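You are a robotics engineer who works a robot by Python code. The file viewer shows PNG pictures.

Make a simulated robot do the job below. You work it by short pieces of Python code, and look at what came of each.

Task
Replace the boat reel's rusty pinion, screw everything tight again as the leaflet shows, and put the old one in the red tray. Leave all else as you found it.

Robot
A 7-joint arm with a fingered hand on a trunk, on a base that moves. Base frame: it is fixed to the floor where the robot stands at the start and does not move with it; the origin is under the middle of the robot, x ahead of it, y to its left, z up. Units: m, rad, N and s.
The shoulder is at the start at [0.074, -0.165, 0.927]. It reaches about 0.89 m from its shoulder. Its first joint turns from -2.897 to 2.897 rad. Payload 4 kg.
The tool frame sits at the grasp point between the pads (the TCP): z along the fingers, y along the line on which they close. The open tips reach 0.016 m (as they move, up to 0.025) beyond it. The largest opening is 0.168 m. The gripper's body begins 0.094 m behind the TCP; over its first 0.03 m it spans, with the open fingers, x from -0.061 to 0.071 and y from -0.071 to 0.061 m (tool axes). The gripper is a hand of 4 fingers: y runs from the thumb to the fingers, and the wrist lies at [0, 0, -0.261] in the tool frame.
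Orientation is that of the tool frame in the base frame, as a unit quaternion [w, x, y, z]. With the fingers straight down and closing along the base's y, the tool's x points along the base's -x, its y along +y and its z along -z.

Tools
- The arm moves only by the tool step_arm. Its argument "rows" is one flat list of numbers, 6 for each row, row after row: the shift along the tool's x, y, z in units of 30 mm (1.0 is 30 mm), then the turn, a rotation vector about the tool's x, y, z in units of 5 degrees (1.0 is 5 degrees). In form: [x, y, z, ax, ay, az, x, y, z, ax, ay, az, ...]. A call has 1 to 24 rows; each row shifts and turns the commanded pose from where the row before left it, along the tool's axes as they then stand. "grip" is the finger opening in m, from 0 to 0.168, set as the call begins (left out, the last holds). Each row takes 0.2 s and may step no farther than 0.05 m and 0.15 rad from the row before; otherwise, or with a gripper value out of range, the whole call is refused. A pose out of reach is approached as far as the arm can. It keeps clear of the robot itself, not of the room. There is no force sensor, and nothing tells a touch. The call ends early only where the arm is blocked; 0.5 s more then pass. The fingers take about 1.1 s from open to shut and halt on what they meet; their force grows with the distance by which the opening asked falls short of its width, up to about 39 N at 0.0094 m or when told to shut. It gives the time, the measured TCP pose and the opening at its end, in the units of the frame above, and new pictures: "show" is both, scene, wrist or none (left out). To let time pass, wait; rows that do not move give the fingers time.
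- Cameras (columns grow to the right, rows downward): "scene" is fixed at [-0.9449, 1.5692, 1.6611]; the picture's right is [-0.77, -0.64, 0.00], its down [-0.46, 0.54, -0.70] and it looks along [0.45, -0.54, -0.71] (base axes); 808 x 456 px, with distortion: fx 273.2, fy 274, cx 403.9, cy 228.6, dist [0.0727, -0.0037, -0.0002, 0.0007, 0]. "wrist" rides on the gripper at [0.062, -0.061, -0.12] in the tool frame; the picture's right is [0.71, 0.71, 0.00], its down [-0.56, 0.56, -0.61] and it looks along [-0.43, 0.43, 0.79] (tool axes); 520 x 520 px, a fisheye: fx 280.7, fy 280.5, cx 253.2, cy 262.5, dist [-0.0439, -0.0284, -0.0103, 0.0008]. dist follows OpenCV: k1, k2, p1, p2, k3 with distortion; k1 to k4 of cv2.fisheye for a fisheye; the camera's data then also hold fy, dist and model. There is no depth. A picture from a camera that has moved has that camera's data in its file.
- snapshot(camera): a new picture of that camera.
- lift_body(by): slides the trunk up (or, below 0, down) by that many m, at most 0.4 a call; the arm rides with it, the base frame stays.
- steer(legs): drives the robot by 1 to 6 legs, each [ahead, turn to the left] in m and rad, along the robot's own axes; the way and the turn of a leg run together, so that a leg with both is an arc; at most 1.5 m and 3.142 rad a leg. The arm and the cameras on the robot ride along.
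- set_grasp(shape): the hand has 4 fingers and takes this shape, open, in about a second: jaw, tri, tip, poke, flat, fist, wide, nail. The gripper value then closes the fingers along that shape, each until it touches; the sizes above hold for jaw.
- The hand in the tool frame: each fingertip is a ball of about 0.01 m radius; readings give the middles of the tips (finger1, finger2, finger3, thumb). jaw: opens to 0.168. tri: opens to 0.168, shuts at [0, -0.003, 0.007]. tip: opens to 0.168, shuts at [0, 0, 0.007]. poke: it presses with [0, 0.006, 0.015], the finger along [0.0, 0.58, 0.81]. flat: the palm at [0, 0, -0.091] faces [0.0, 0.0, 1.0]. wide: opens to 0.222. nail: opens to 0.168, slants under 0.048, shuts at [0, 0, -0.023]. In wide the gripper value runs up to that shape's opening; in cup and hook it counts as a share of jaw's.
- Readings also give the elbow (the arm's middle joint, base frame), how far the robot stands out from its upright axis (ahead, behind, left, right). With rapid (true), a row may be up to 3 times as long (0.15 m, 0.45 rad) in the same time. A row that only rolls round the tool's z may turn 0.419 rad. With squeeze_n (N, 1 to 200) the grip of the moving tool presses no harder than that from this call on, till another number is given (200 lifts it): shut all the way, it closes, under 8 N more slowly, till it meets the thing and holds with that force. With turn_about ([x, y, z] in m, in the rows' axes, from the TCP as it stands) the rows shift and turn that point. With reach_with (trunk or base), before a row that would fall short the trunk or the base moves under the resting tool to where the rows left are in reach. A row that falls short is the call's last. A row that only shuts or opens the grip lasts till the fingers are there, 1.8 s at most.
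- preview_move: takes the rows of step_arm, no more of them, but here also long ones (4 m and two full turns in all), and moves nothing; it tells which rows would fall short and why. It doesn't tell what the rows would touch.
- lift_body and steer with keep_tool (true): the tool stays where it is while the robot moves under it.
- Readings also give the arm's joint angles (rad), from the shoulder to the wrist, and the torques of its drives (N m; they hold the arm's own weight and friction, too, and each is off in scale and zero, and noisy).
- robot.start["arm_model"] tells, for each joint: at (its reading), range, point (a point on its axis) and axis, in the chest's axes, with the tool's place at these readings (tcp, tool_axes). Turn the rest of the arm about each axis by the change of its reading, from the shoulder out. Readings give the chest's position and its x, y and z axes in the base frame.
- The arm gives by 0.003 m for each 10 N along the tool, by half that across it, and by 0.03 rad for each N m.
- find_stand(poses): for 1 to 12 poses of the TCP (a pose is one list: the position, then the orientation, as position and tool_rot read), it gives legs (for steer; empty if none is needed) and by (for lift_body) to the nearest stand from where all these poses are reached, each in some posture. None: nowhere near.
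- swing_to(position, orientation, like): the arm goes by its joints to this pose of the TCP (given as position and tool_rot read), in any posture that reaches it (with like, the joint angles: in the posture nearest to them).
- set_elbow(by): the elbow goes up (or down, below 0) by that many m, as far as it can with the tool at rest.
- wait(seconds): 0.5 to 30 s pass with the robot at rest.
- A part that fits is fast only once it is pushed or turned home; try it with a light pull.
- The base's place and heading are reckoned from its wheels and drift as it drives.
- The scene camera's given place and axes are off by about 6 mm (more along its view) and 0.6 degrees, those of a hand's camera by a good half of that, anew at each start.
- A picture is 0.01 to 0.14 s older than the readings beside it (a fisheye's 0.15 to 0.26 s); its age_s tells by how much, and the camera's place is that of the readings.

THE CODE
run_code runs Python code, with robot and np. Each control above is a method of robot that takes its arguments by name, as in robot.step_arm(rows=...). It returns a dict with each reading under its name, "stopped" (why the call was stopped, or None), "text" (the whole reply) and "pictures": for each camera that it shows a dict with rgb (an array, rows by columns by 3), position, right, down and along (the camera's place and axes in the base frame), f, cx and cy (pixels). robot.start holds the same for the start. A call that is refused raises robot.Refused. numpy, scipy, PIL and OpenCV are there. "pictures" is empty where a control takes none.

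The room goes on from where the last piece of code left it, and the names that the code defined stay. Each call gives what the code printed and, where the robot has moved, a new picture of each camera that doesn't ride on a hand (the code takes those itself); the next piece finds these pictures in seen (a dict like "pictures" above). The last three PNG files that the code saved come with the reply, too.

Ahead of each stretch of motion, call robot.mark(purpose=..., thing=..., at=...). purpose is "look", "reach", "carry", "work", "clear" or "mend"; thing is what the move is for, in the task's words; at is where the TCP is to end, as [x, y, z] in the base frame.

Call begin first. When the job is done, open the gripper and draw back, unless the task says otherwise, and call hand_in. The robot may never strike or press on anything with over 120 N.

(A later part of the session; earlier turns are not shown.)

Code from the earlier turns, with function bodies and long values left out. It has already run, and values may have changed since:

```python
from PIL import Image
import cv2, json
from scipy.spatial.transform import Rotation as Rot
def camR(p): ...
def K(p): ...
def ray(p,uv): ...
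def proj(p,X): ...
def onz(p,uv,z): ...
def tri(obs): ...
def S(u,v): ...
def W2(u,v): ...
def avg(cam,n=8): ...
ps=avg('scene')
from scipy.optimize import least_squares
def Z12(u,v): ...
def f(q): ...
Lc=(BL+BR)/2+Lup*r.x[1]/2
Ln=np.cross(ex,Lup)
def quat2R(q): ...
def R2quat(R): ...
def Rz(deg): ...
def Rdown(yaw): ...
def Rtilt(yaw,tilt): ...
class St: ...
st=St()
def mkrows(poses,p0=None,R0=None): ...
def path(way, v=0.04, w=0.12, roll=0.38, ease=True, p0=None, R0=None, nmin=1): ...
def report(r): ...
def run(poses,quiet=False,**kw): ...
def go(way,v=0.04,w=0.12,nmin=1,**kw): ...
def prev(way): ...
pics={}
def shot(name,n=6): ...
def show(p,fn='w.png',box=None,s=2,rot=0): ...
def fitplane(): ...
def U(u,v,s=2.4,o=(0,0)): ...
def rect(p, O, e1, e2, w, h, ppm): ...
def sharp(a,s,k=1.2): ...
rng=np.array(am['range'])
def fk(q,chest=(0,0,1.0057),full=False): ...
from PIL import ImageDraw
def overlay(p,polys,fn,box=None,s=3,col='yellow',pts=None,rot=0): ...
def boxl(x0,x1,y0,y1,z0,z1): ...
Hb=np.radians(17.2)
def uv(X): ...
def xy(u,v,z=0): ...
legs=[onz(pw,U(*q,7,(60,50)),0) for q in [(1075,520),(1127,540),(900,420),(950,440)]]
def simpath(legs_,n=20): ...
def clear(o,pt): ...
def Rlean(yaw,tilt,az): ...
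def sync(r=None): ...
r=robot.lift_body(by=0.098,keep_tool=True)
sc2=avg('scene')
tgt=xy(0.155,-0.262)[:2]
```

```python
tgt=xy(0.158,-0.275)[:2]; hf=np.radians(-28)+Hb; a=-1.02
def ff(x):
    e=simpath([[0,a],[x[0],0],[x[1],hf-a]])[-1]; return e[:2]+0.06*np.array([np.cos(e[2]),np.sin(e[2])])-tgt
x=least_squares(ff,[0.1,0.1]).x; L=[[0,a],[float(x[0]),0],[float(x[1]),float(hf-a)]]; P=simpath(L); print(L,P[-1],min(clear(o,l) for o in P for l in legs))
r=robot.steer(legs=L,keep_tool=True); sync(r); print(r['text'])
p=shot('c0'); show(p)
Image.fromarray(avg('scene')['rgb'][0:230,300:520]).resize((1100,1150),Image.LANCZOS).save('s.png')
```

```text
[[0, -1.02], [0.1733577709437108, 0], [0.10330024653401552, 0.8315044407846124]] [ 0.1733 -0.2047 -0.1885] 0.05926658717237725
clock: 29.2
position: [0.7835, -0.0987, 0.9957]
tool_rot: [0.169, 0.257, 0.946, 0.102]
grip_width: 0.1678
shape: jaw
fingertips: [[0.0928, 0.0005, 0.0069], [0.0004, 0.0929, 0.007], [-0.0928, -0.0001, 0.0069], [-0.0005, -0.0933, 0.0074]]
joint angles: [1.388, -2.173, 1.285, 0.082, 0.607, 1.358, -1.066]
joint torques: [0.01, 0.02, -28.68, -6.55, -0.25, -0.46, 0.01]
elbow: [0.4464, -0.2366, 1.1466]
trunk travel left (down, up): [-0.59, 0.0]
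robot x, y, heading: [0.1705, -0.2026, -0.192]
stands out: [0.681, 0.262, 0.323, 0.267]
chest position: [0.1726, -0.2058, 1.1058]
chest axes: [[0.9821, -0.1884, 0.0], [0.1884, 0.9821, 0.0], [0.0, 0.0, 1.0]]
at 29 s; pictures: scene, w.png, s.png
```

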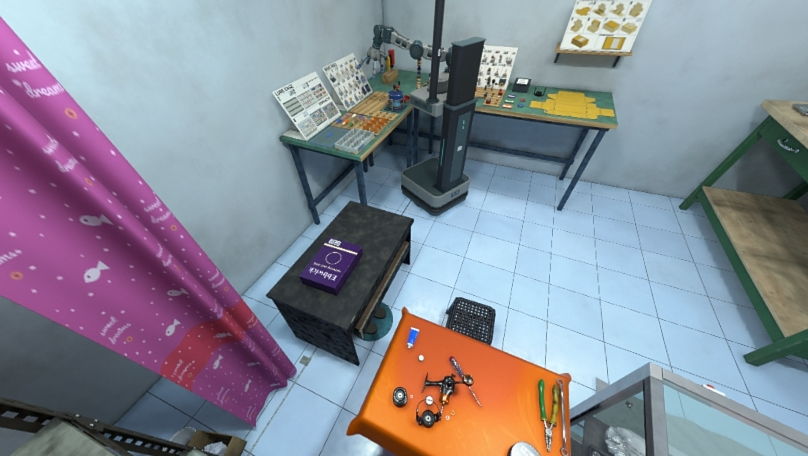

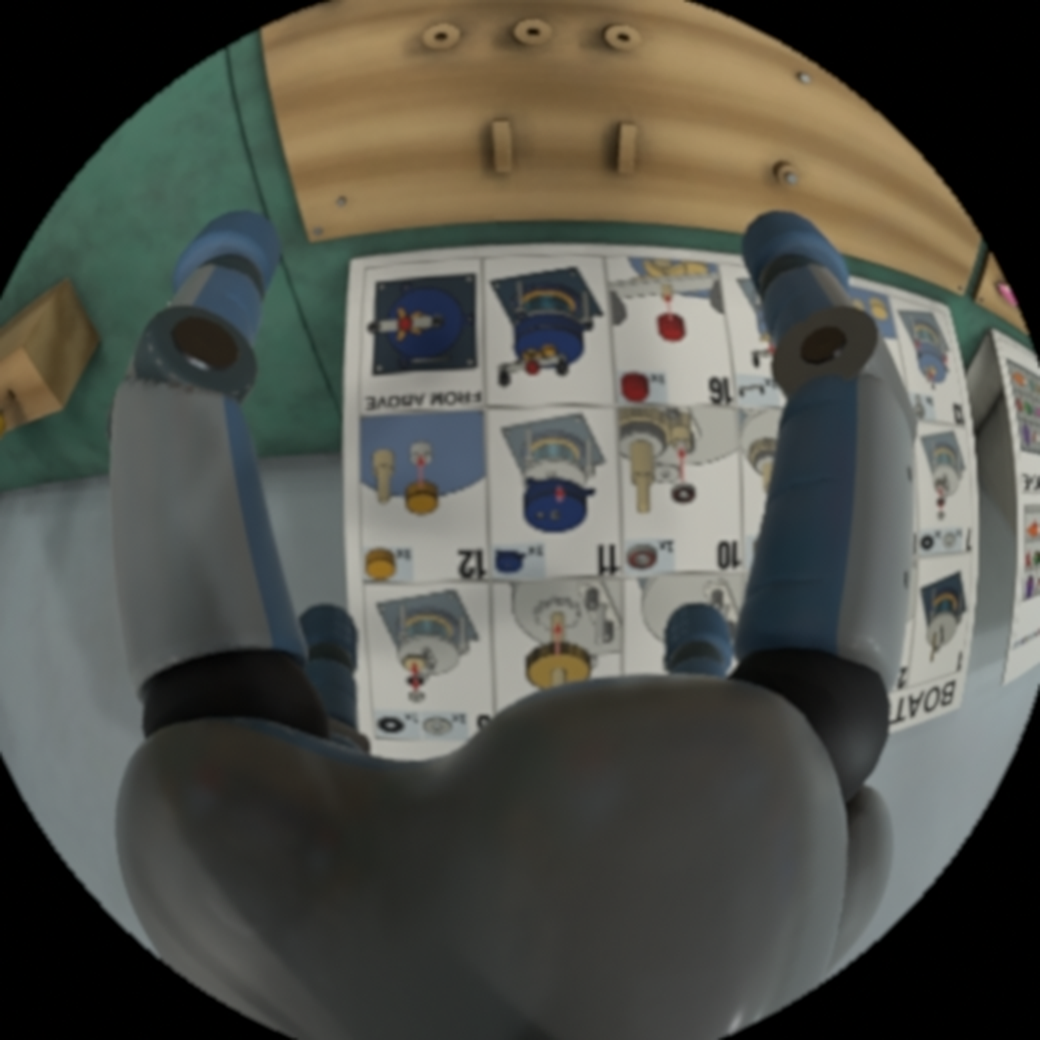

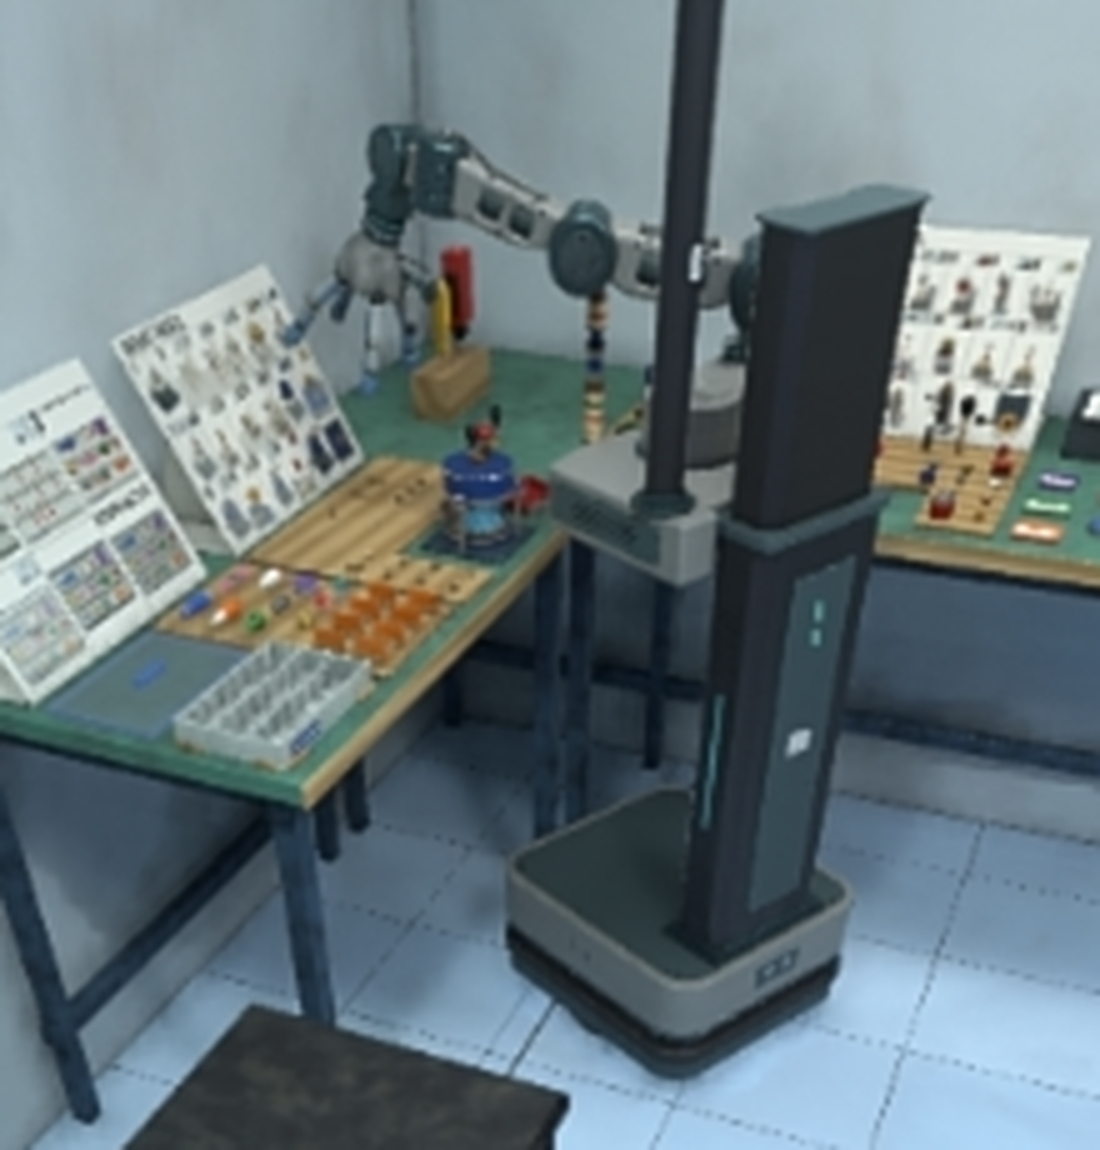

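```python
def chestT(l=None):
    l=l or st.last; return np.array(l['chest position']),np.array(l['chest axes']).T
def fkw(q,l=None,full=False):
    c,Rc=chestT(l); o=fk(q,(0,0,0),True)
    return (c+Rc@o[0],Rc@o[1],[c+Rc@x for x in o[2]]) if full else (c+Rc@o[0],Rc@o[1])
def ik(p,R,qi,wt=None):
    qi=np.array(qi,float); wt=np.array([1,0.01,0.01,0.01,0.01,0.01,0.01]) if wt is None else np.array(wt)
    def f(q):
        a,A=fkw(q); return np.r_[(a-p)*1000,Rot.from_matrix(A@R.T).as_rotvec()*300,(q-qi)*wt]
    s=least_squares(f,np.clip(qi,rng[:,0]+1e-3,rng[:,1]-1e-3),bounds=(rng[:,0],rng[:,1])); return s.x,np.linalg.norm(s.fun[:6])
for nm,X in dict(nut=(0.506,-0.08,0.95),mid=(0.495,-0.055,0.87),rest=(0.76,-0.1,0.83),tube=(0.69,-0.12,0.83),look=(0.70,-0.125,0.97),drv=(0.45,-0.1,1.03),tray=(0.517,-0.216,0.82)).items():
    for q1 in (0.8,0.3,-0.3,-0.9,-1.4):
        q,e=ik(np.array(X),Rdown(-35),[q1,-q1,0.3,1.6,0,1.0,0]); print(nm,np.round(q,2),round(e,2))
print(robot.preview_move(rows=mkrows([(np.array([0.70,-0.125,0.97]),Rdown(-35))]))['text'])
```

```text
nut [ 0.8  -1.97  0.18  2.05 -0.    0.91  0.02] 0.0
nut [ 0.3  -1.52 -0.1   2.38 -0.    0.86  0.07] 0.0
nut [-1.29  1.16 -0.3   2.57 -0.    0.87 -1.01] 0.01
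nut [-1.29  1.16 -0.3   2.57 -0.    0.87 -1.01] 0.0
nut [-1.4   1.29 -0.23  2.51 -0.    0.86 -1.04] 0.0
mid [ 0.8  -2.04  0.42  2.05 -0.    0.68  0.09] 0.0
mid [ 0.3  -1.61  0.2   2.39 -0.    0.55  0.16] 0.0
mid [-1.52  1.33  0.07  2.57 -0.    0.5  -0.96] 0.01
mid [-1.52  1.33  0.07  2.57 -0.    0.5  -0.96] 0.01
mid [-1.52  1.33  0.07  2.57 -0.    0.5  -0.96] 0.0
rest [ 0.8  -1.52  1.03  1.09 -0.    1.02 -0.43] 0.0
rest [ 0.3  -0.96  0.75  1.63 -0.    0.76 -0.49] 0.0
rest [-0.3  -0.15  0.61  1.91 -0.    0.63 -0.69] 0.0
rest [-0.9   0.69  0.68  1.77 -0.    0.69 -0.94] 0.0
rest [-1.4   1.29  0.89  1.36 -0.    0.89 -1.04] 0.0
tube [ 0.8  -1.56  0.77  1.58 -0.    0.78 -0.39] 0.0
tube [ 0.3  -1.    0.56  2.   -0.    0.59 -0.45] 0.0
tube [-0.3  -0.15  0.43  2.24 -0.    0.47 -0.7 ] 0.0
tube [-0.9   0.74  0.5   2.11 -0.    0.53 -0.99] 0.0
tube [-1.4   1.35  0.68  1.76 -0.    0.7  -1.1 ] 0.0
look [ 0.8  -1.54  0.54  1.44 -0.    1.16 -0.41] 0.0
look [ 0.3  -0.98  0.26  1.87 -0.    1.02 -0.47] 0.0
look [-0.3  -0.13  0.08  2.1  -0.    0.96 -0.72] 0.0
look [-0.9   0.76  0.18  1.96 -0.    0.99 -1.01] 0.0
look [-1.4   1.36  0.44  1.61 -0.    1.1  -1.11] 0.0
drv [ 0.8  -2.1  -0.1   2.08 -0.    1.17  0.15] 0.0
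drv [ 0.3  -1.71 -0.41  2.35 -0.    1.2   0.26] 0.0
drv [-1.18  1.16 -0.77  2.57 -0.    1.35 -1.13] 0.01
drv [-1.18  1.16 -0.77  2.57 -0.    1.35 -1.13] 0.0
drv [-1.4   1.44 -0.6   2.48 -0.    1.27 -1.19] 0.0
tray [ 0.8  -1.61  0.33  2.51 -0.    0.31 -0.34] 0.0
tray [ 0.71 -1.52  0.3   2.57 -0.    0.28 -0.34] 0.0
tray [-1.1   1.52  0.3   2.57 -0.    0.28 -1.58] 0.01
tray [-1.1   1.52  0.3   2.57 -0.    0.28 -1.58] 0.0
tray [-1.4   1.81  0.4   2.36 -0.    0.38 -1.56] 0.0
every row is in reach
fingertips at the last pose, as now bent (base frame): [[0.624, -0.071, 0.963], [0.753, -0.048, 0.963], [0.776, -0.178, 0.963], [0.647, -0.201, 0.963]]
at 29 s; pictures: scene
```

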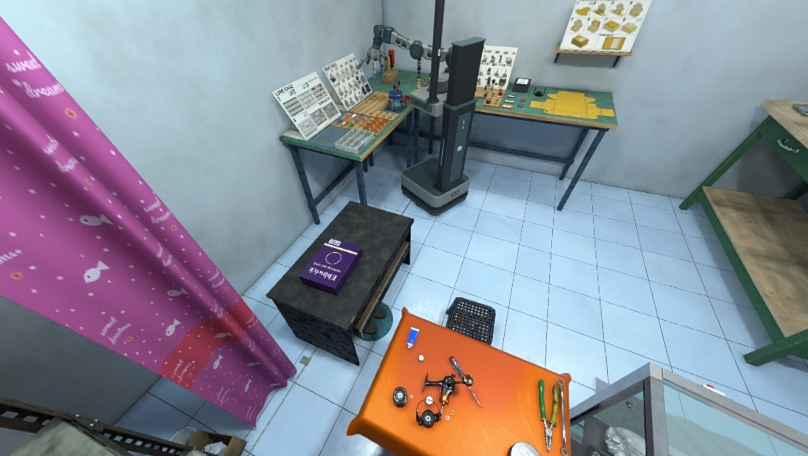

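```python
pA=np.array([0.69,-0.14,0.96]); RA=Rdown(-40)
qA,e=ik(pA,RA,[0.8,-1.54,0.54,1.44,0,1.16,-0.41]); qs=np.array(st.last['joint angles'])
ok=True
for t in np.linspace(0,1,8):
    a,A=fkw(qs+(qA-qs)*t); tips=[a+A@np.array(x) for x in [[.103,0,.016],[0,.103,.016],[-.103,0,.016],[0,-.103,.016]]]
    m=min((x-Lc)@Ln for x in tips); print(a,round(m,3),round(min(x[2] for x in tips),3)); ok&=m>0.02
if ok:
    robot.mark(purpose='reach',thing='the red crank nut',at=[0.506,-0.08,0.95])
    r=robot.swing_to(position=pA.tolist(),orientation=[float(x) for x in R2quat(RA)],like=qA.tolist()); st.last=r; st.p,st.R=pA,RA; report(r); print(r['text'])
    p=shot('c1',10); show(p,s=2.4)
```

```text
[ 0.7835 -0.0979  0.9953] 0.095 0.952
[ 0.7904 -0.1032  0.9946] 0.086 0.954
[ 0.7909 -0.1088  0.9924] 0.082 0.955
[ 0.7848 -0.1147  0.9886] 0.083 0.954
[ 0.7717 -0.1209  0.9832] 0.09 0.952
[ 0.7516 -0.1272  0.9764] 0.101 0.95
[ 0.7243 -0.1336  0.9685] 0.118 0.947
[ 0.69 -0.14  0.96] 0.141 0.944
t 32.0 pos [0.6888, -0.1397, 0.9599] err mm [-1.2  0.3 -0.1] rot err deg [-0.29 -0.14  0.12] grip 0.1678 stopped None
clock: 32.0
position: [0.6888, -0.1397, 0.9599]
tool_rot: [0.002, 0.341, 0.94, -0.002]
grip_width: 0.1678
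shape: jaw
fingertips: [[0.0928, 0.0005, 0.0069], [0.0004, 0.0929, 0.007], [-0.0928, -0.0001, 0.0069], [-0.0005, -0.0933, 0.0074]]
joint angles: [0.798, -1.522, 0.487, 1.566, 0.009, 1.087, -0.347]
joint torques: [0.07, 0.32, -20.02, -6.39, -0.15, 0.08, 0.0]
elbow: [0.4584, -0.2771, 1.3225]
trunk travel left (down, up): [-0.59, 0.0]
robot x, y, heading: [0.1705, -0.2026, -0.192]
stands out: [0.592, 0.262, 0.267, 0.267]
chest position: [0.1726, -0.2056, 1.1073]
chest axes: [[0.982, -0.1889, -0.0001], [0.1889, 0.982, -0.0001], [0.0001, 0.0001, 1.0]]
at 32 s; pictures: scene, w.png
```

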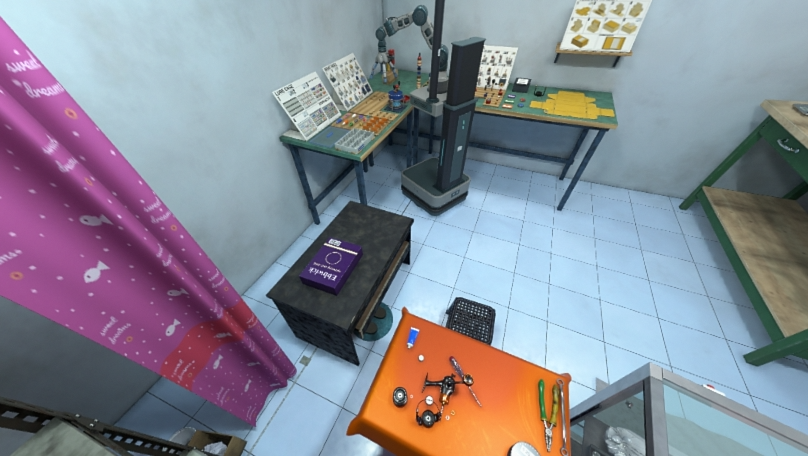

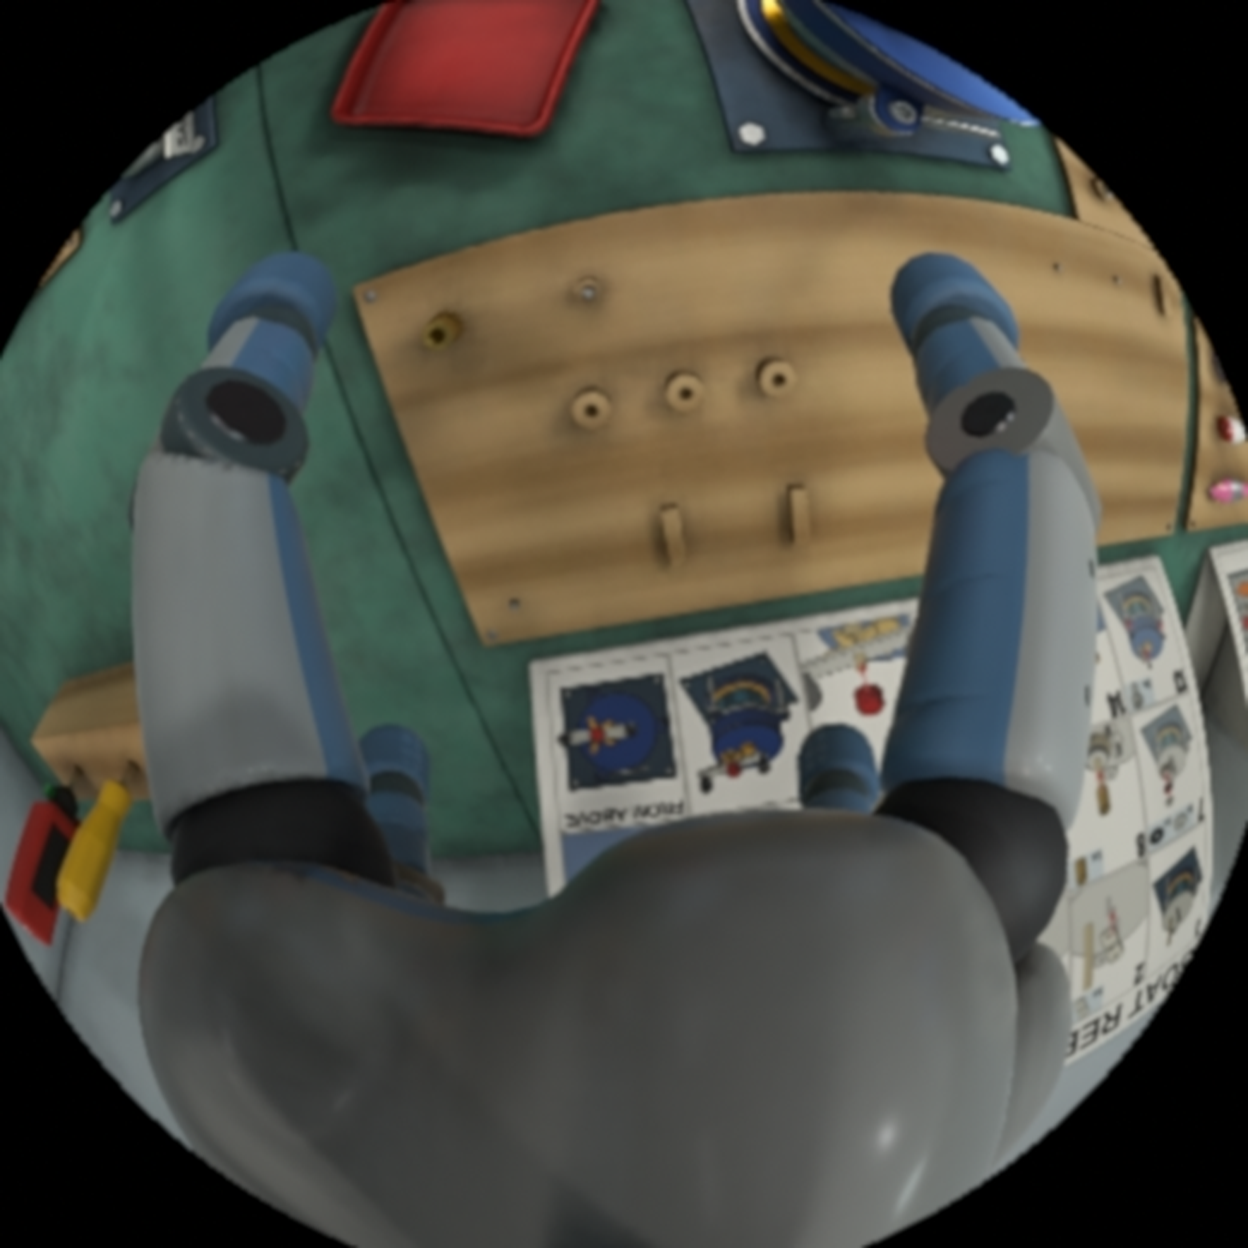

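```python
def okprev(poses):
    p0,R0=st.p,st.R
    for i in range(0,1):
        t=robot.preview_move(rows=mkrows(poses[:24]))['text']
        if not t.startswith('every row'): print('PREVIEW',t); return False
    return True
def go(way,v=0.04,w=0.12,nmin=1,**kw):
    ps_=path(way,v,w,nmin=nmin)
    if not okprev(ps_): raise RuntimeError('not in reach')
    return run(ps_,**kw)
r=go([((0.66,-0.125,0.99),Rdown(-65)),((0.575,-0.085,1.0),Rdown(-120))]); print(r['joint angles'])
p=shot('c2',10); show(p,s=2.4)
```

```text
t 35.1 pos [0.5753, -0.0852, 0.9999] err mm [ 0.3 -0.2 -0.1] rot err deg [ 0.16 -0.04  0.  ] grip 0.1678 stopped None
[0.789, -1.796, 0.229, 1.796, -0.005, 1.114, 1.344]
at 35 s; pictures: scene, w.png
```

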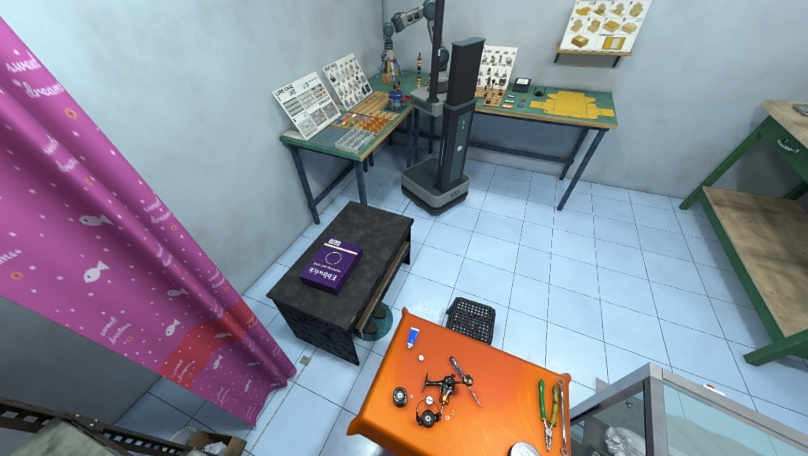

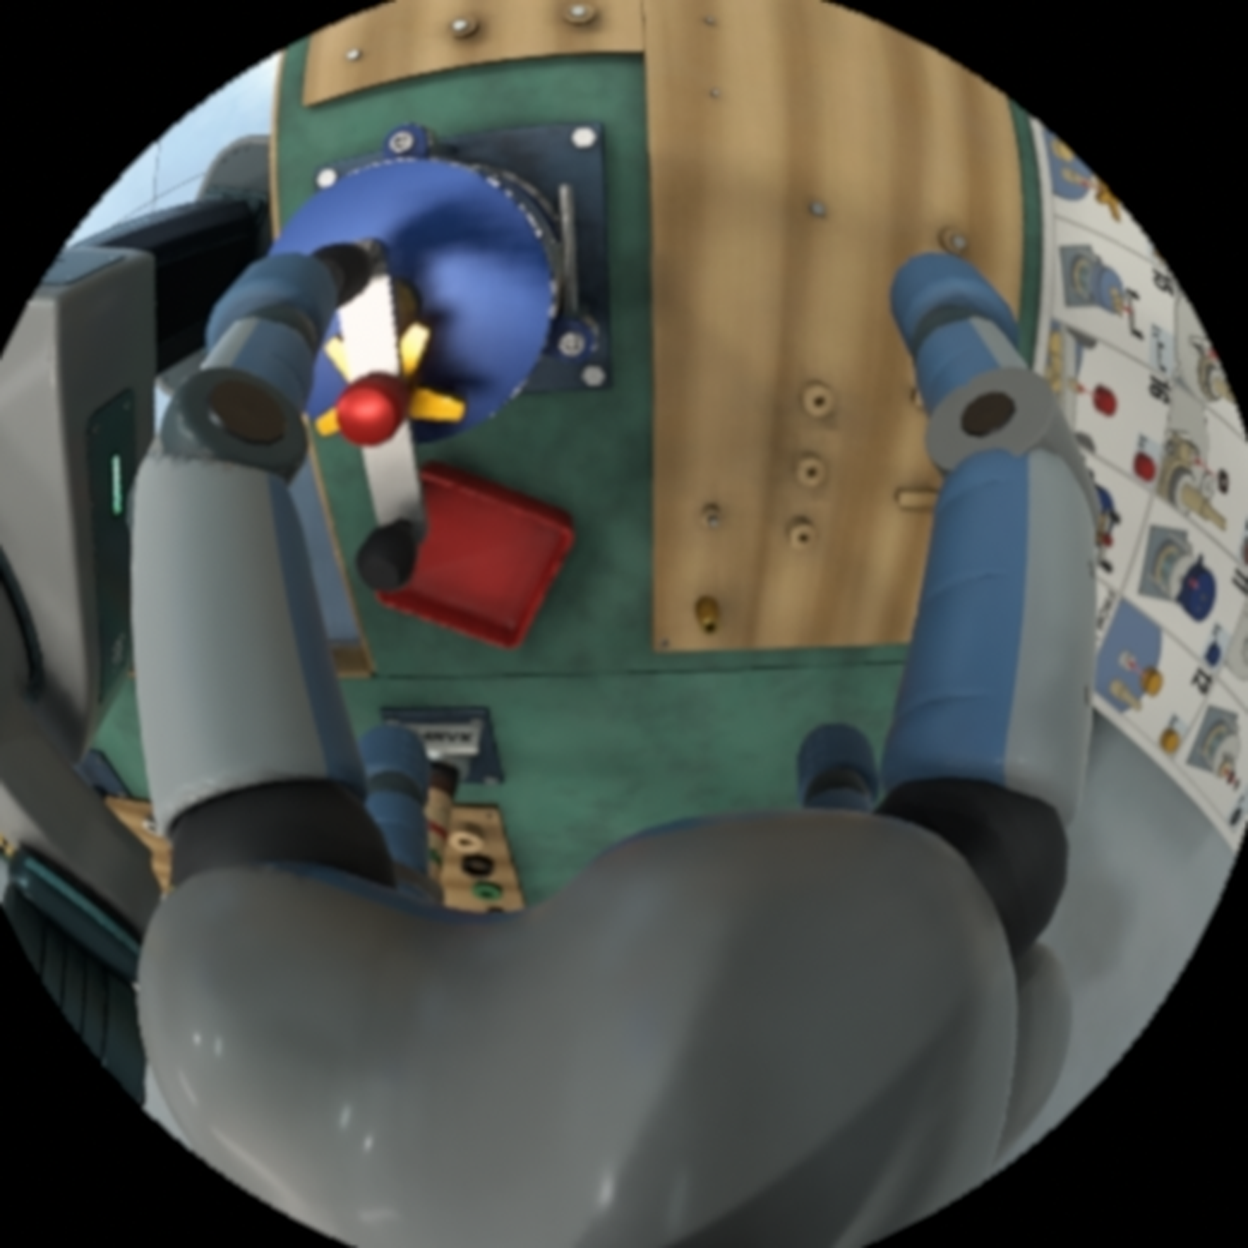

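```python
r=go([((0.506,-0.081,0.995),Rdown(-190))]); print(r['joint angles'])
p=shot('c3',10); show(p,s=2.4)
```

```text
t 37.9 pos [0.5045, -0.0807, 0.9943] err mm [-1.5  0.3 -0.7] rot err deg [-0.01 -0.11 -0.21] grip 0.1678 stopped None
[0.929, -2.077, 0.168, 1.895, 0.003, 1.075, 2.702]
at 38 s; pictures: scene, w.png
```

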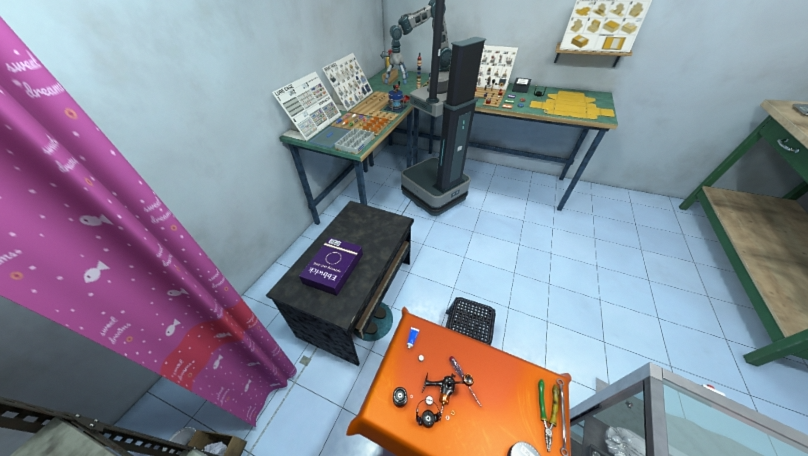

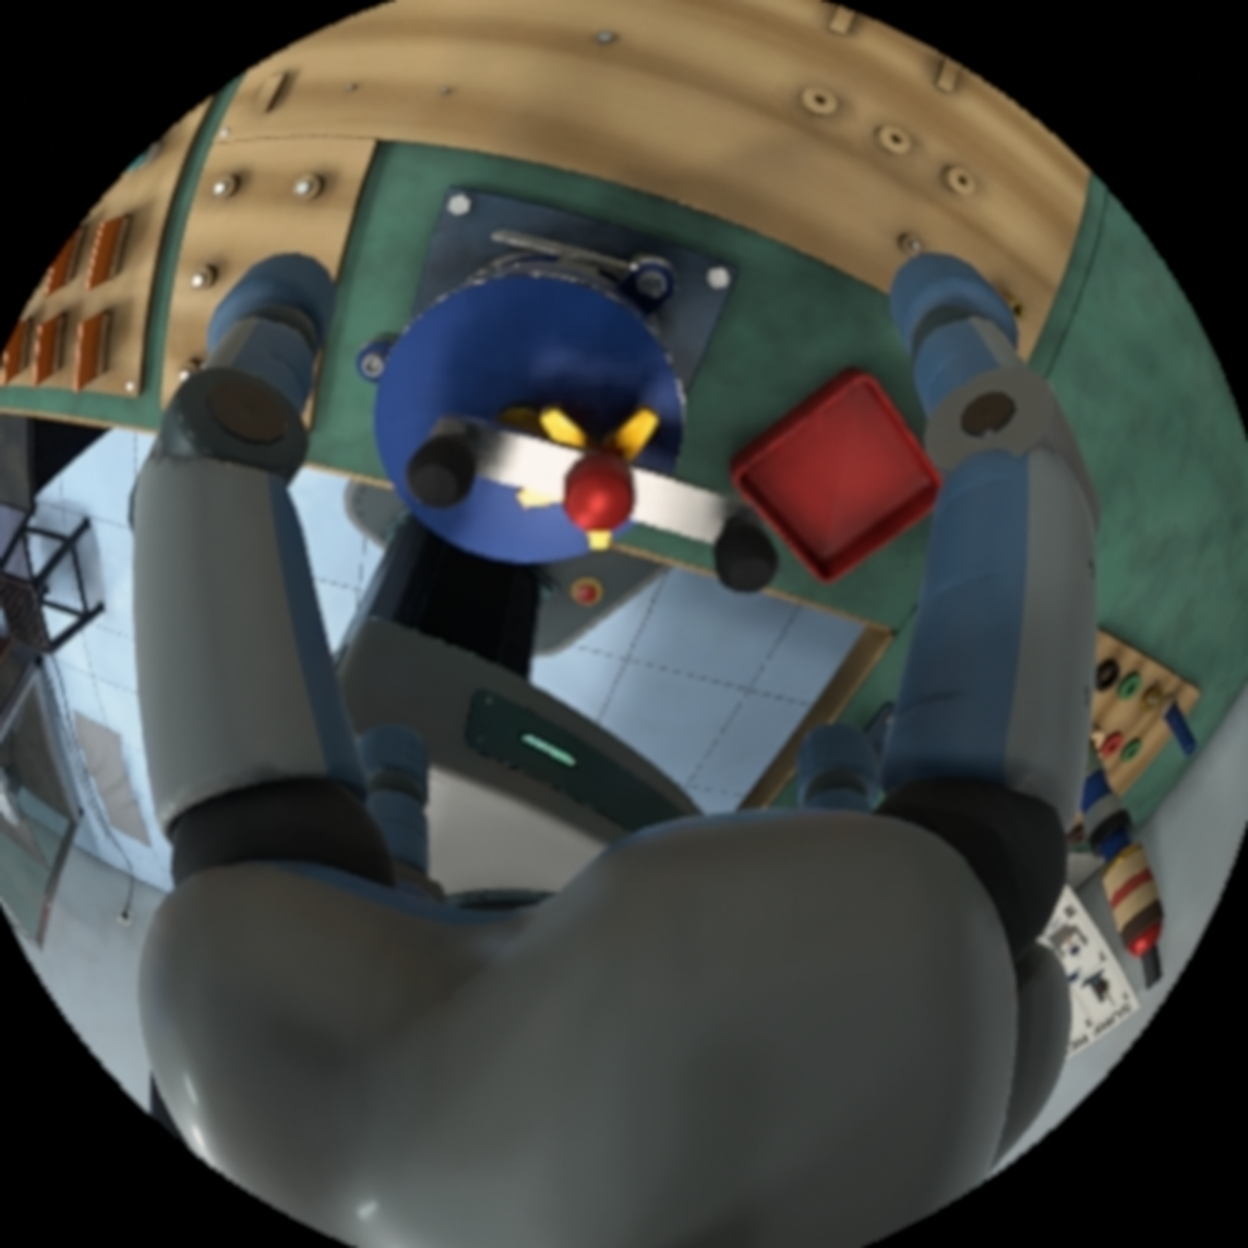

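```python
from scipy import ndimage as ndi
# nominal mount
Ms=[];ts=[]
for n,p in pics.items():
    l=p['last']; Rt=quat2R(l['tool_rot']); Ms.append(Rt.T@camR(p)); ts.append(Rt.T@(p['position']-np.array(l['position'])))
M0=Rot.from_matrix(np.array(Ms)).mean().as_matrix(); t0=np.mean(ts,0); print(M0.T,t0,np.std(ts,0))
def toolpose(p):
    Rt=camR(p)@M0.T; return np.array(p['position'])-Rt@t0,Rt
def blob(p,q,pol,r=4.5,ch=None):
    g=p['rgb'].astype(float); g=g.mean(2) if ch is None else g@np.array(ch,float); s=8
    xs=q[0]+np.arange(-r*s,r*s+1)/s; ys=q[1]+np.arange(-r*s,r*s+1)/s
    a=ndi.map_coordinates(g,np.meshgrid(ys,xs,indexing='ij'),order=3)*pol
    c=int(r*s); Y,X=np.mgrid[:a.shape[0],:a.shape[1]]; d=np.hypot(X-c,Y-c)
    pk=a[d<1.5*s].max(); bg=np.median(a[(d>0.75*r*s)&(d<=r*s)]); th=bg+0.5*(pk-bg)
    lab,_=ndi.label((a>th)&(d<=r*s)); i=np.argmax(np.where(d<1.5*s,a,-1e9)); m=lab==lab.flat[i]
    return np.array([xs[0]+X[m].mean()/s,ys[0]+Y[m].mean()/s])
O5=lambda u,v:U(u,v,5,(120,200))
raw={
'boltFR':(1,7,dict(start=O5(568,251),a1=U(537,65))),
'boltFL':(1,7,dict(start=O5(893,387),a1=U(790,78),c2=U(326,178))),
'boltBR':(1,7,dict(start=O5(428,490),c1=U(751,133),c2=U(593,376),c3=U(718,277))),
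'boltBL':(1,7,dict(c1=U(999,154),c2=U(584,137),c3=U(459,204))),
'T1':(-1,4.5,dict(a1=U(418,422),b1=U(533,44),c0=W2(441,36),c1=U(591,410),c2=U(803,537),c3=U(961,180))),
'T2':(-1,4.5,dict(a1=U(477,418),b1=U(643,38),c0=W2(533,31),c1=U(686,393),c2=U(812,471),c3=U(895,138))),
'T3':(-1,4.5,dict(a1=U(538,415),b1=U(750,44),c0=W2(623,36),c1=U(778,379),c2=U(818,401),c3=U(820,100))),
'sB':(0,0,dict(c1=U(902,112),c2=U(572,343),c3=U(652,284))),
'sL':(0,0,dict(a1=U(824,214),c2=U(401,141),c3=U(373,364))),
'sF':(0,0,dict(start=O5(660,465),a1=U(611,84))),
'P1':(2,5,dict(a1=U(696,408),b1=U(968,93),c0=W2(804,77),c2=U(818,209),c3=U(604,37))),
'pg1':(2,5,dict(a1=U(421,357),c1=U(588,293),c2=U(712,518),c3=U(913,245))),
'pg2':(2,5,dict(a1=U(683,494),b1=U(953,212),c0=W2(791,178),c2=U(959,242))),
'pgR':(2,5,dict(b1=U(416,241),c0=W2(341,202),c1=U(514,604))),
'pgA':(2,5,dict(a1=U(924,134),c2=U(353,55))),
'pgB':(2,5,dict(a1=U(916,214),c2=U(459,25))),
}
obs={}
for k,(pol,r_,d) in raw.items():
    for n,q in d.items():
        if pol==0: obs[k,n]=np.array(q)
        elif pol==2: obs[k,n]=blob(pics[n],q,1,r_,ch=(-1,0,1.2))
        else: obs[k,n]=blob(pics[n],q,pol,r_)
def montage(items,fn,h=11,s=7,cols=9):
    tiles=[]
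    for lab,p,q in items:
        xs=q[0]+np.arange(-h*s,h*s+1)/s; ys=q[1]+np.arange(-h*s,h*s+1)/s; X,Y=np.meshgrid(xs,ys)
        t=Image.fromarray(cv2.remap(p['rgb'],X.astype(np.float32),Y.astype(np.float32),cv2.INTER_LANCZOS4)); d=ImageDraw.Draw(t); c=h*s
        d.line([(c-4,c),(c+4,c)],fill='red'); d.line([(c,c-4),(c,c+4)],fill='red'); d.text((2,2),lab,fill='yellow'); tiles.append(t)
    w=tiles[0].width; im=Image.new('RGB',(w*min(cols,len(tiles)),w*((len(tiles)-1)//cols+1)))
    for i,t in enumerate(tiles): im.paste(t,(i%cols*w,i//cols*w))
    im.save(fn)
montage([(k+' '+n,pics[n],q) for (k,n),q in obs.items()],'m.png')
```

```text
[[ 0.7077  0.7065  0.0001]
 [-0.5574  0.5585 -0.6143]
 [-0.4341  0.4347  0.789 ]] [ 0.0616 -0.0619 -0.1203] [0.0006 0.0011 0.0006]
at 38 s; pictures: m.png
```

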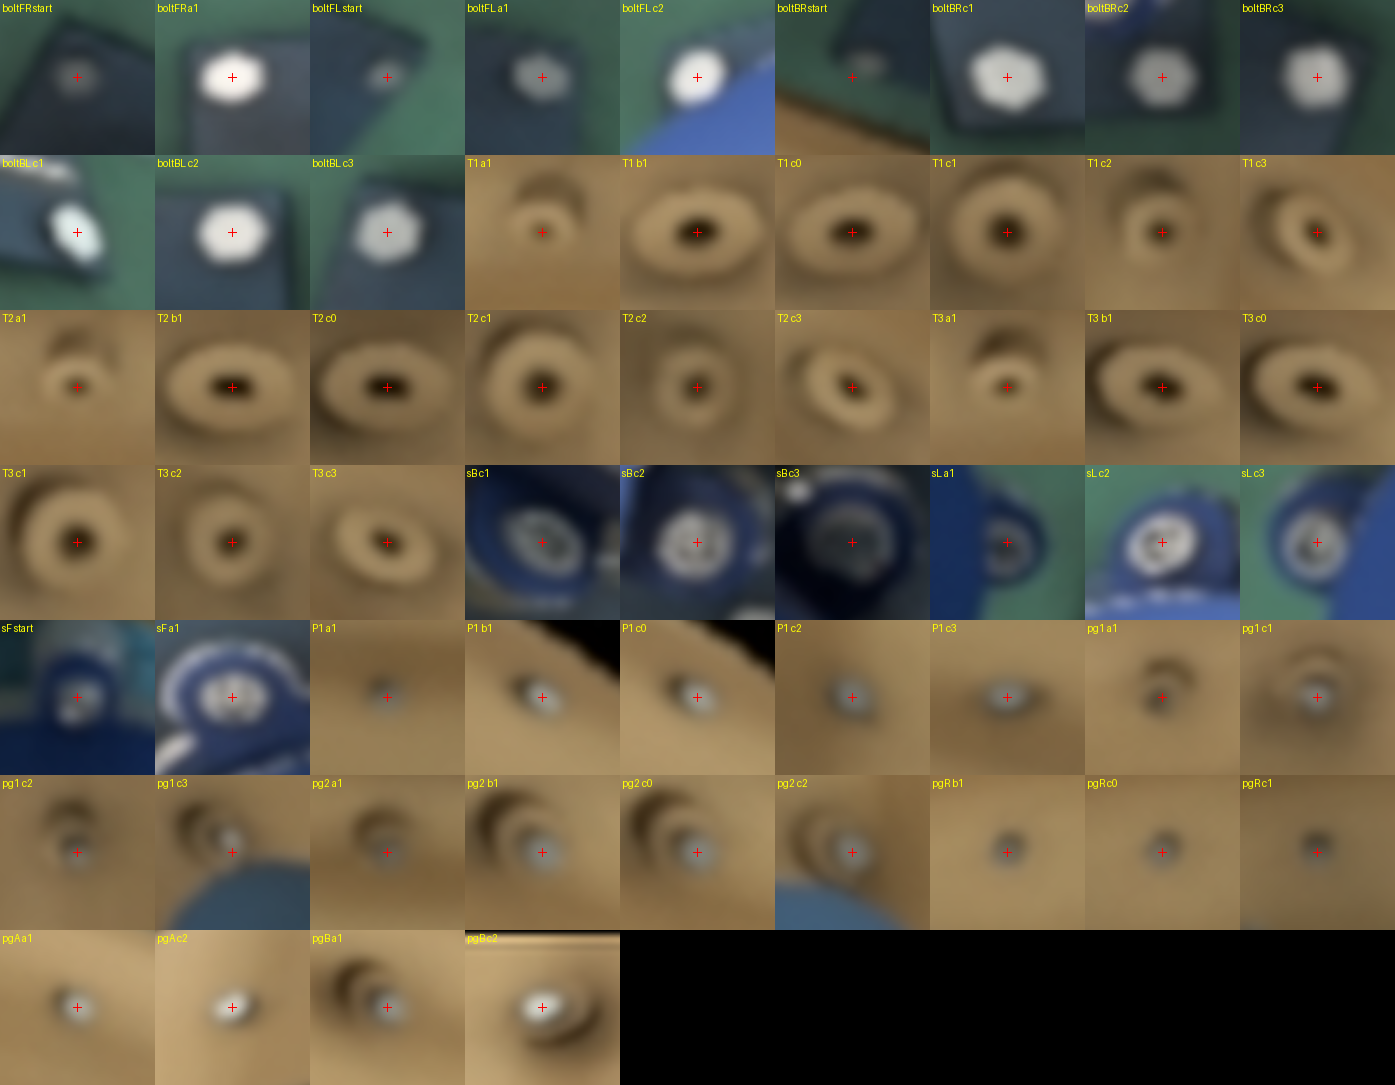

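```python
obs['boltBR','start']=obs['boltBR','start']+np.array([12,-11])/7
obs['pg1','c3']=obs['pg1','c3']+np.array([-1,-10])/7
del obs['pg1','a1']
sig={k:(0.25 if k[0][0] in 'bT' else 0.6) for k in obs}
OLD=('start','a1','l1','l2','b1')
cal=dict(he=np.zeros(6),od=np.zeros(3),dp={})
extra=[]
def campose(n,he=None,dp=None,od=None):
    p=pics[n]; he=cal['he'] if he is None else he; od=cal['od'] if od is None else od
    dp=cal['dp'].get(n,np.zeros(6)) if dp is None else dp
    if 'tp' not in p: p['tp']=toolpose(p)
    tp,Rt=p['tp']; tp=tp+dp[:3]*1e-3; Rt=Rot.from_rotvec(np.radians(dp[3:])).as_matrix()@Rt
    if n in OLD:
        Q=Rz(od[2]); c=np.array([0.6,-0.1,0]); tp=Q@(tp-c)+c+np.r_[od[:2]*1e-3,0]; Rt=Q@Rt
    Rc=Rt@Rot.from_rotvec(np.radians(he[3:])).as_matrix()@M0; q={k:p[k] for k in('f','fy','cx','cy','dist','model','rgb')}
    q.update(position=tp+Rt@(t0+he[:3]*1e-3),right=Rc[:,0],down=Rc[:,1],along=Rc[:,2],tcp=tp,Rt=Rt); return q
def toolcam(he=None,rgb=None):
    he=cal['he'] if he is None else he; p=pics['c3']; Rc=Rot.from_rotvec(np.radians(he[3:])).as_matrix()@M0
    q={k:p[k] for k in('f','fy','cx','cy','dist','model')}; q.update(position=t0+he[:3]*1e-3,right=Rc[:,0],down=Rc[:,1],along=Rc[:,2],rgb=rgb); return q
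pts={}
def BA(sp=0.6,sr=0.1,verbose=True):
    names=sorted({n for k,n in obs}); keys=sorted({k for k,n in obs if sum(1 for a,b in obs if a==k)>1})
    X0=[pts[k] if k in pts else tri([(campose(n),obs[a,n]) for a,n in obs if a==k])[0] for k in keys]
    x0=np.r_[cal['he'],cal['od'],np.concatenate([cal['dp'].get(n,np.zeros(6)) for n in names]),np.concatenate(X0)*1000]
    per={n:[(keys.index(k),obs[k,m],sig.get((k,m),0.5)) for k,m in obs if m==n and k in keys] for n in names}
    def f(x):
        he,od=x[:6],x[6:9]; dp=x[9:9+6*len(names)].reshape(-1,6); X=x[9+6*len(names):].reshape(-1,3)*1e-3
        o=[he[:3]/3,he[3:]/0.4,od/np.array([10,10,1.]),(dp[:,:3]/sp).ravel(),(dp[:,3:]/sr).ravel()]
        for i,n in enumerate(names):
            if not per[n]: continue
            c=campose(n,he,dp[i],od); o.append(((proj(c,X[[a for a,b,s in per[n]]])-np.array([b for a,b,s in per[n]]))/np.array([s for a,b,s in per[n]])[:,None]).ravel())
        for e in extra: o.append(e(he))
        return np.concatenate(o)
    s=least_squares(f,x0,loss='soft_l1',f_scale=2); x=s.x; cov=np.linalg.inv(s.jac.T@s.jac); sd=np.sqrt(np.diag(cov))
    cal['he'],cal['od']=x[:6],x[6:9]
    for i,n in enumerate(names): cal['dp'][n]=x[9+6*i:15+6*i]
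    o=9+6*len(names)
    for i,k in enumerate(keys): pts[k]=x[o+3*i:o+3*i+3]*1e-3
    print('cost',round(s.cost,1),len(s.fun),'he',np.round(x[:6],2),'sd',np.round(sd[:6],2),'od',np.round(x[6:9],2))
    if verbose:
        for n in names: print(n,np.round(cal['dp'][n],2))
        for i,k in enumerate(keys): print(k,pts[k],np.round(sd[o+3*i:o+3*i+3],2),'res',round(max(np.linalg.norm(proj(campose(n),pts[k])-obs[a,n]) for a,n in obs if a==k),2))
BA()
def circle(c,r,n=48,e1=(1,0,0),e2=(0,1,0)):
    t=np.linspace(0,2*np.pi,n+1); return np.array(c)+r*(np.cos(t)[:,None]*np.array(e1)+np.sin(t)[:,None]*np.array(e2))
def sphere_outline(cam,c,r):
    d=np.array(c)-cam['position']; L=np.linalg.norm(d); d=d/L; a=np.cross(d,[0,0,1]); a/=np.linalg.norm(a); b=np.cross(d,a)
    return circle(np.array(c)-d*r*r/L,r*np.sqrt(1-r*r/L/L),48,a,b)
tc=toolcam(rgb=pics['c3']['rgb']); tips=np.array(pics['c3']['last']['fingertips'])
overlay(tc,[sphere_outline(tc,t,0.01) for t in tips],'w.png',(60,80,460,360),3.6)
```

```text
cost 19.9 165 he [-3.22  0.82 -5.19 -0.47 -0.15  0.07] sd [0.95 0.86 2.43 0.15 0.15 0.12] od [-1.18  0.66 -0.12]
a1 [-1.14  0.31 -0.19  0.04  0.12  0.06]
b1 [ 0.83 -0.61  0.49 -0.03 -0.04 -0.  ]
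c0 [-0.71  0.67 -0.12  0.05  0.05 -0.05]
c1 [ 0.53 -0.21  0.33 -0.   -0.03 -0.07]
c2 [-0.47 -0.7  -0.27 -0.11  0.03 -0.05]
c3 [ 0.64  0.23 -0.23  0.04 -0.02  0.15]
start [ 0.14  0.25  0.01  0.04 -0.    0.02]
P1 [0.6446 0.0193 0.8164] [0.75 0.86 3.44] res 0.34
T1 [ 0.6982 -0.1473  0.8253] [0.78 0.57 3.46] res 0.17
T2 [ 0.6869 -0.1102  0.8252] [0.68 0.49 3.38] res 0.13
T3 [ 0.6756 -0.0731  0.8252] [0.61 0.49 3.31] res 0.2
boltBL [0.5346 0.0207 0.8134] [0.6  0.71 3.38] res 0.2
boltBR [ 0.5697 -0.0959  0.8136] [0.5  0.48 3.31] res 0.24
boltFL [ 0.418  -0.0144  0.8133] [0.84 0.77 3.31] res 0.22
boltFR [ 0.4535 -0.1308  0.8122] [0.86 0.79 3.41] res 0.02
pg1 [ 0.6481 -0.1525  0.8244] [0.82 0.78 3.84] res 0.45
pg2 [0.7147 0.0369 0.8249] [1.04 1.1  3.5 ] res 0.67
pgA [0.4096 0.0633 0.8152] [1.46 1.39 4.11] res 0.1
pgB [0.4622 0.0787 0.8235] [1.1  1.41 3.99] res 0.07
pgR [ 0.807  -0.1786  0.8148] [3.69 1.19 6.61] res 0.17
sB [ 0.5547 -0.0639  0.8878] [0.6  0.55 3.23] res 0.24
sF [ 0.4479 -0.0964  0.8862] [1.06 0.93 3.47] res 0.09
sL [0.4751 0.0043 0.8855] [0.82 0.75 3.3 ] res 0.33
at 38 s; pictures: w.png
```

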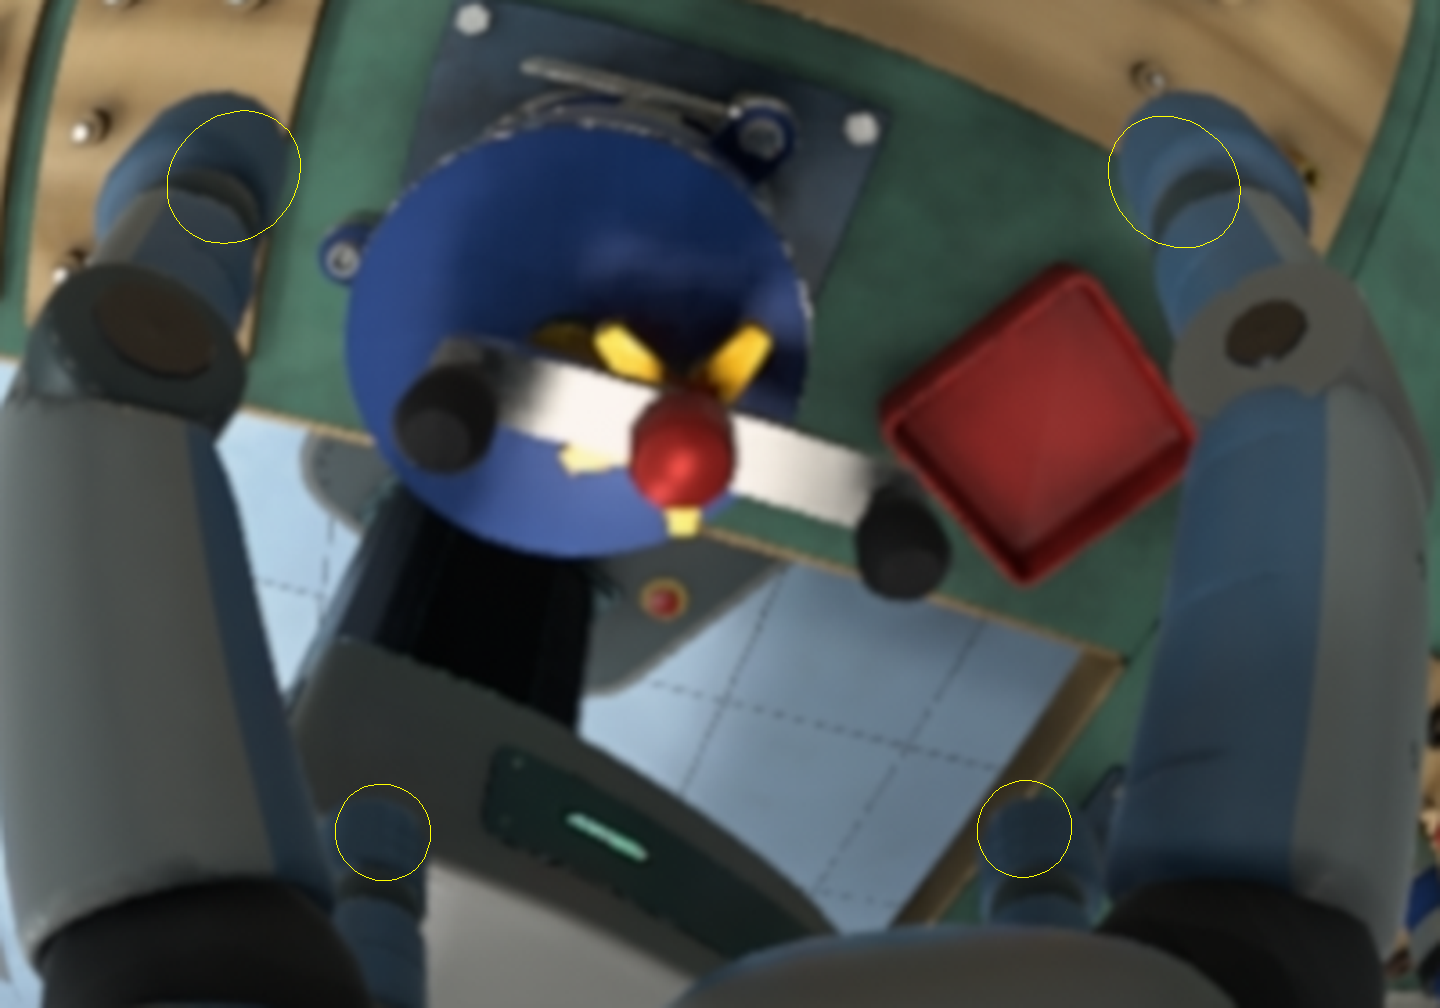

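```python
def virt(p,c,half,n=400,up=None,polys=(),pts_=()):
    # pinhole view from p's place, aimed at the point c; half = half width at c
    o=np.array(p['position']); d=np.array(c)-o; L=np.linalg.norm(d); d/=L
    up=np.array([0,0,1.]) if up is None else np.array(up,float)
    a=np.cross(d,up); a/=np.linalg.norm(a); b=np.cross(d,a)
    g=(np.arange(n)+.5-n/2)/(n/2)*half; X=np.array(c)+g[None,:,None]*a+g[:,None,None]*b
    m=proj(p,X).astype(np.float32); im=Image.fromarray(cv2.remap(p['rgb'],m[...,0],m[...,1],cv2.INTER_CUBIC)); dr=ImageDraw.Draw(im)
    def to(P):
        P=np.array(P).reshape(-1,3)-o; s=L/(P@d); return np.stack([(P@a)*s,(P@b)*s],1)/half*n/2+n/2-.5
    for P in polys: dr.line([tuple(x) for x in to(P)],fill=(255,255,0),width=1)
    for P in pts_:
        x,y=to(P)[0]; dr.line([(x-5,y),(x+5,y)],fill='cyan'); dr.line([(x,y-5),(x,y+5)],fill='cyan')
    im.back=lambda x,y: proj(p,np.array(c)+((x+.5-n/2)*a+(y+.5-n/2)*b)/(n/2)*half)
    return im
def tile(ims,fn,cols=4):
    w=max(i.width for i in ims); h=max(i.height for i in ims); im=Image.new('RGB',(w*min(cols,len(ims)),h*((len(ims)-1)//cols+1)))
    for i,t in enumerate(ims): im.paste(t,(i%cols*w,i//cols*h))
    im.save(fn)
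ims=[]
for n in ('b1','l2','c1'):
    tc=toolcam(he=np.zeros(6),rgb=np.clip(255*(pics[n]['rgb']/255.)**0.7,0,255).astype(np.uint8))
    ims+=[virt(tc,t,0.02,380,up=(0,0,-1),polys=[sphere_outline(tc,t,0.01)]) for t in tips]
tile(ims,'w.png')
```

```text
at 38 s; pictures: w.png
```

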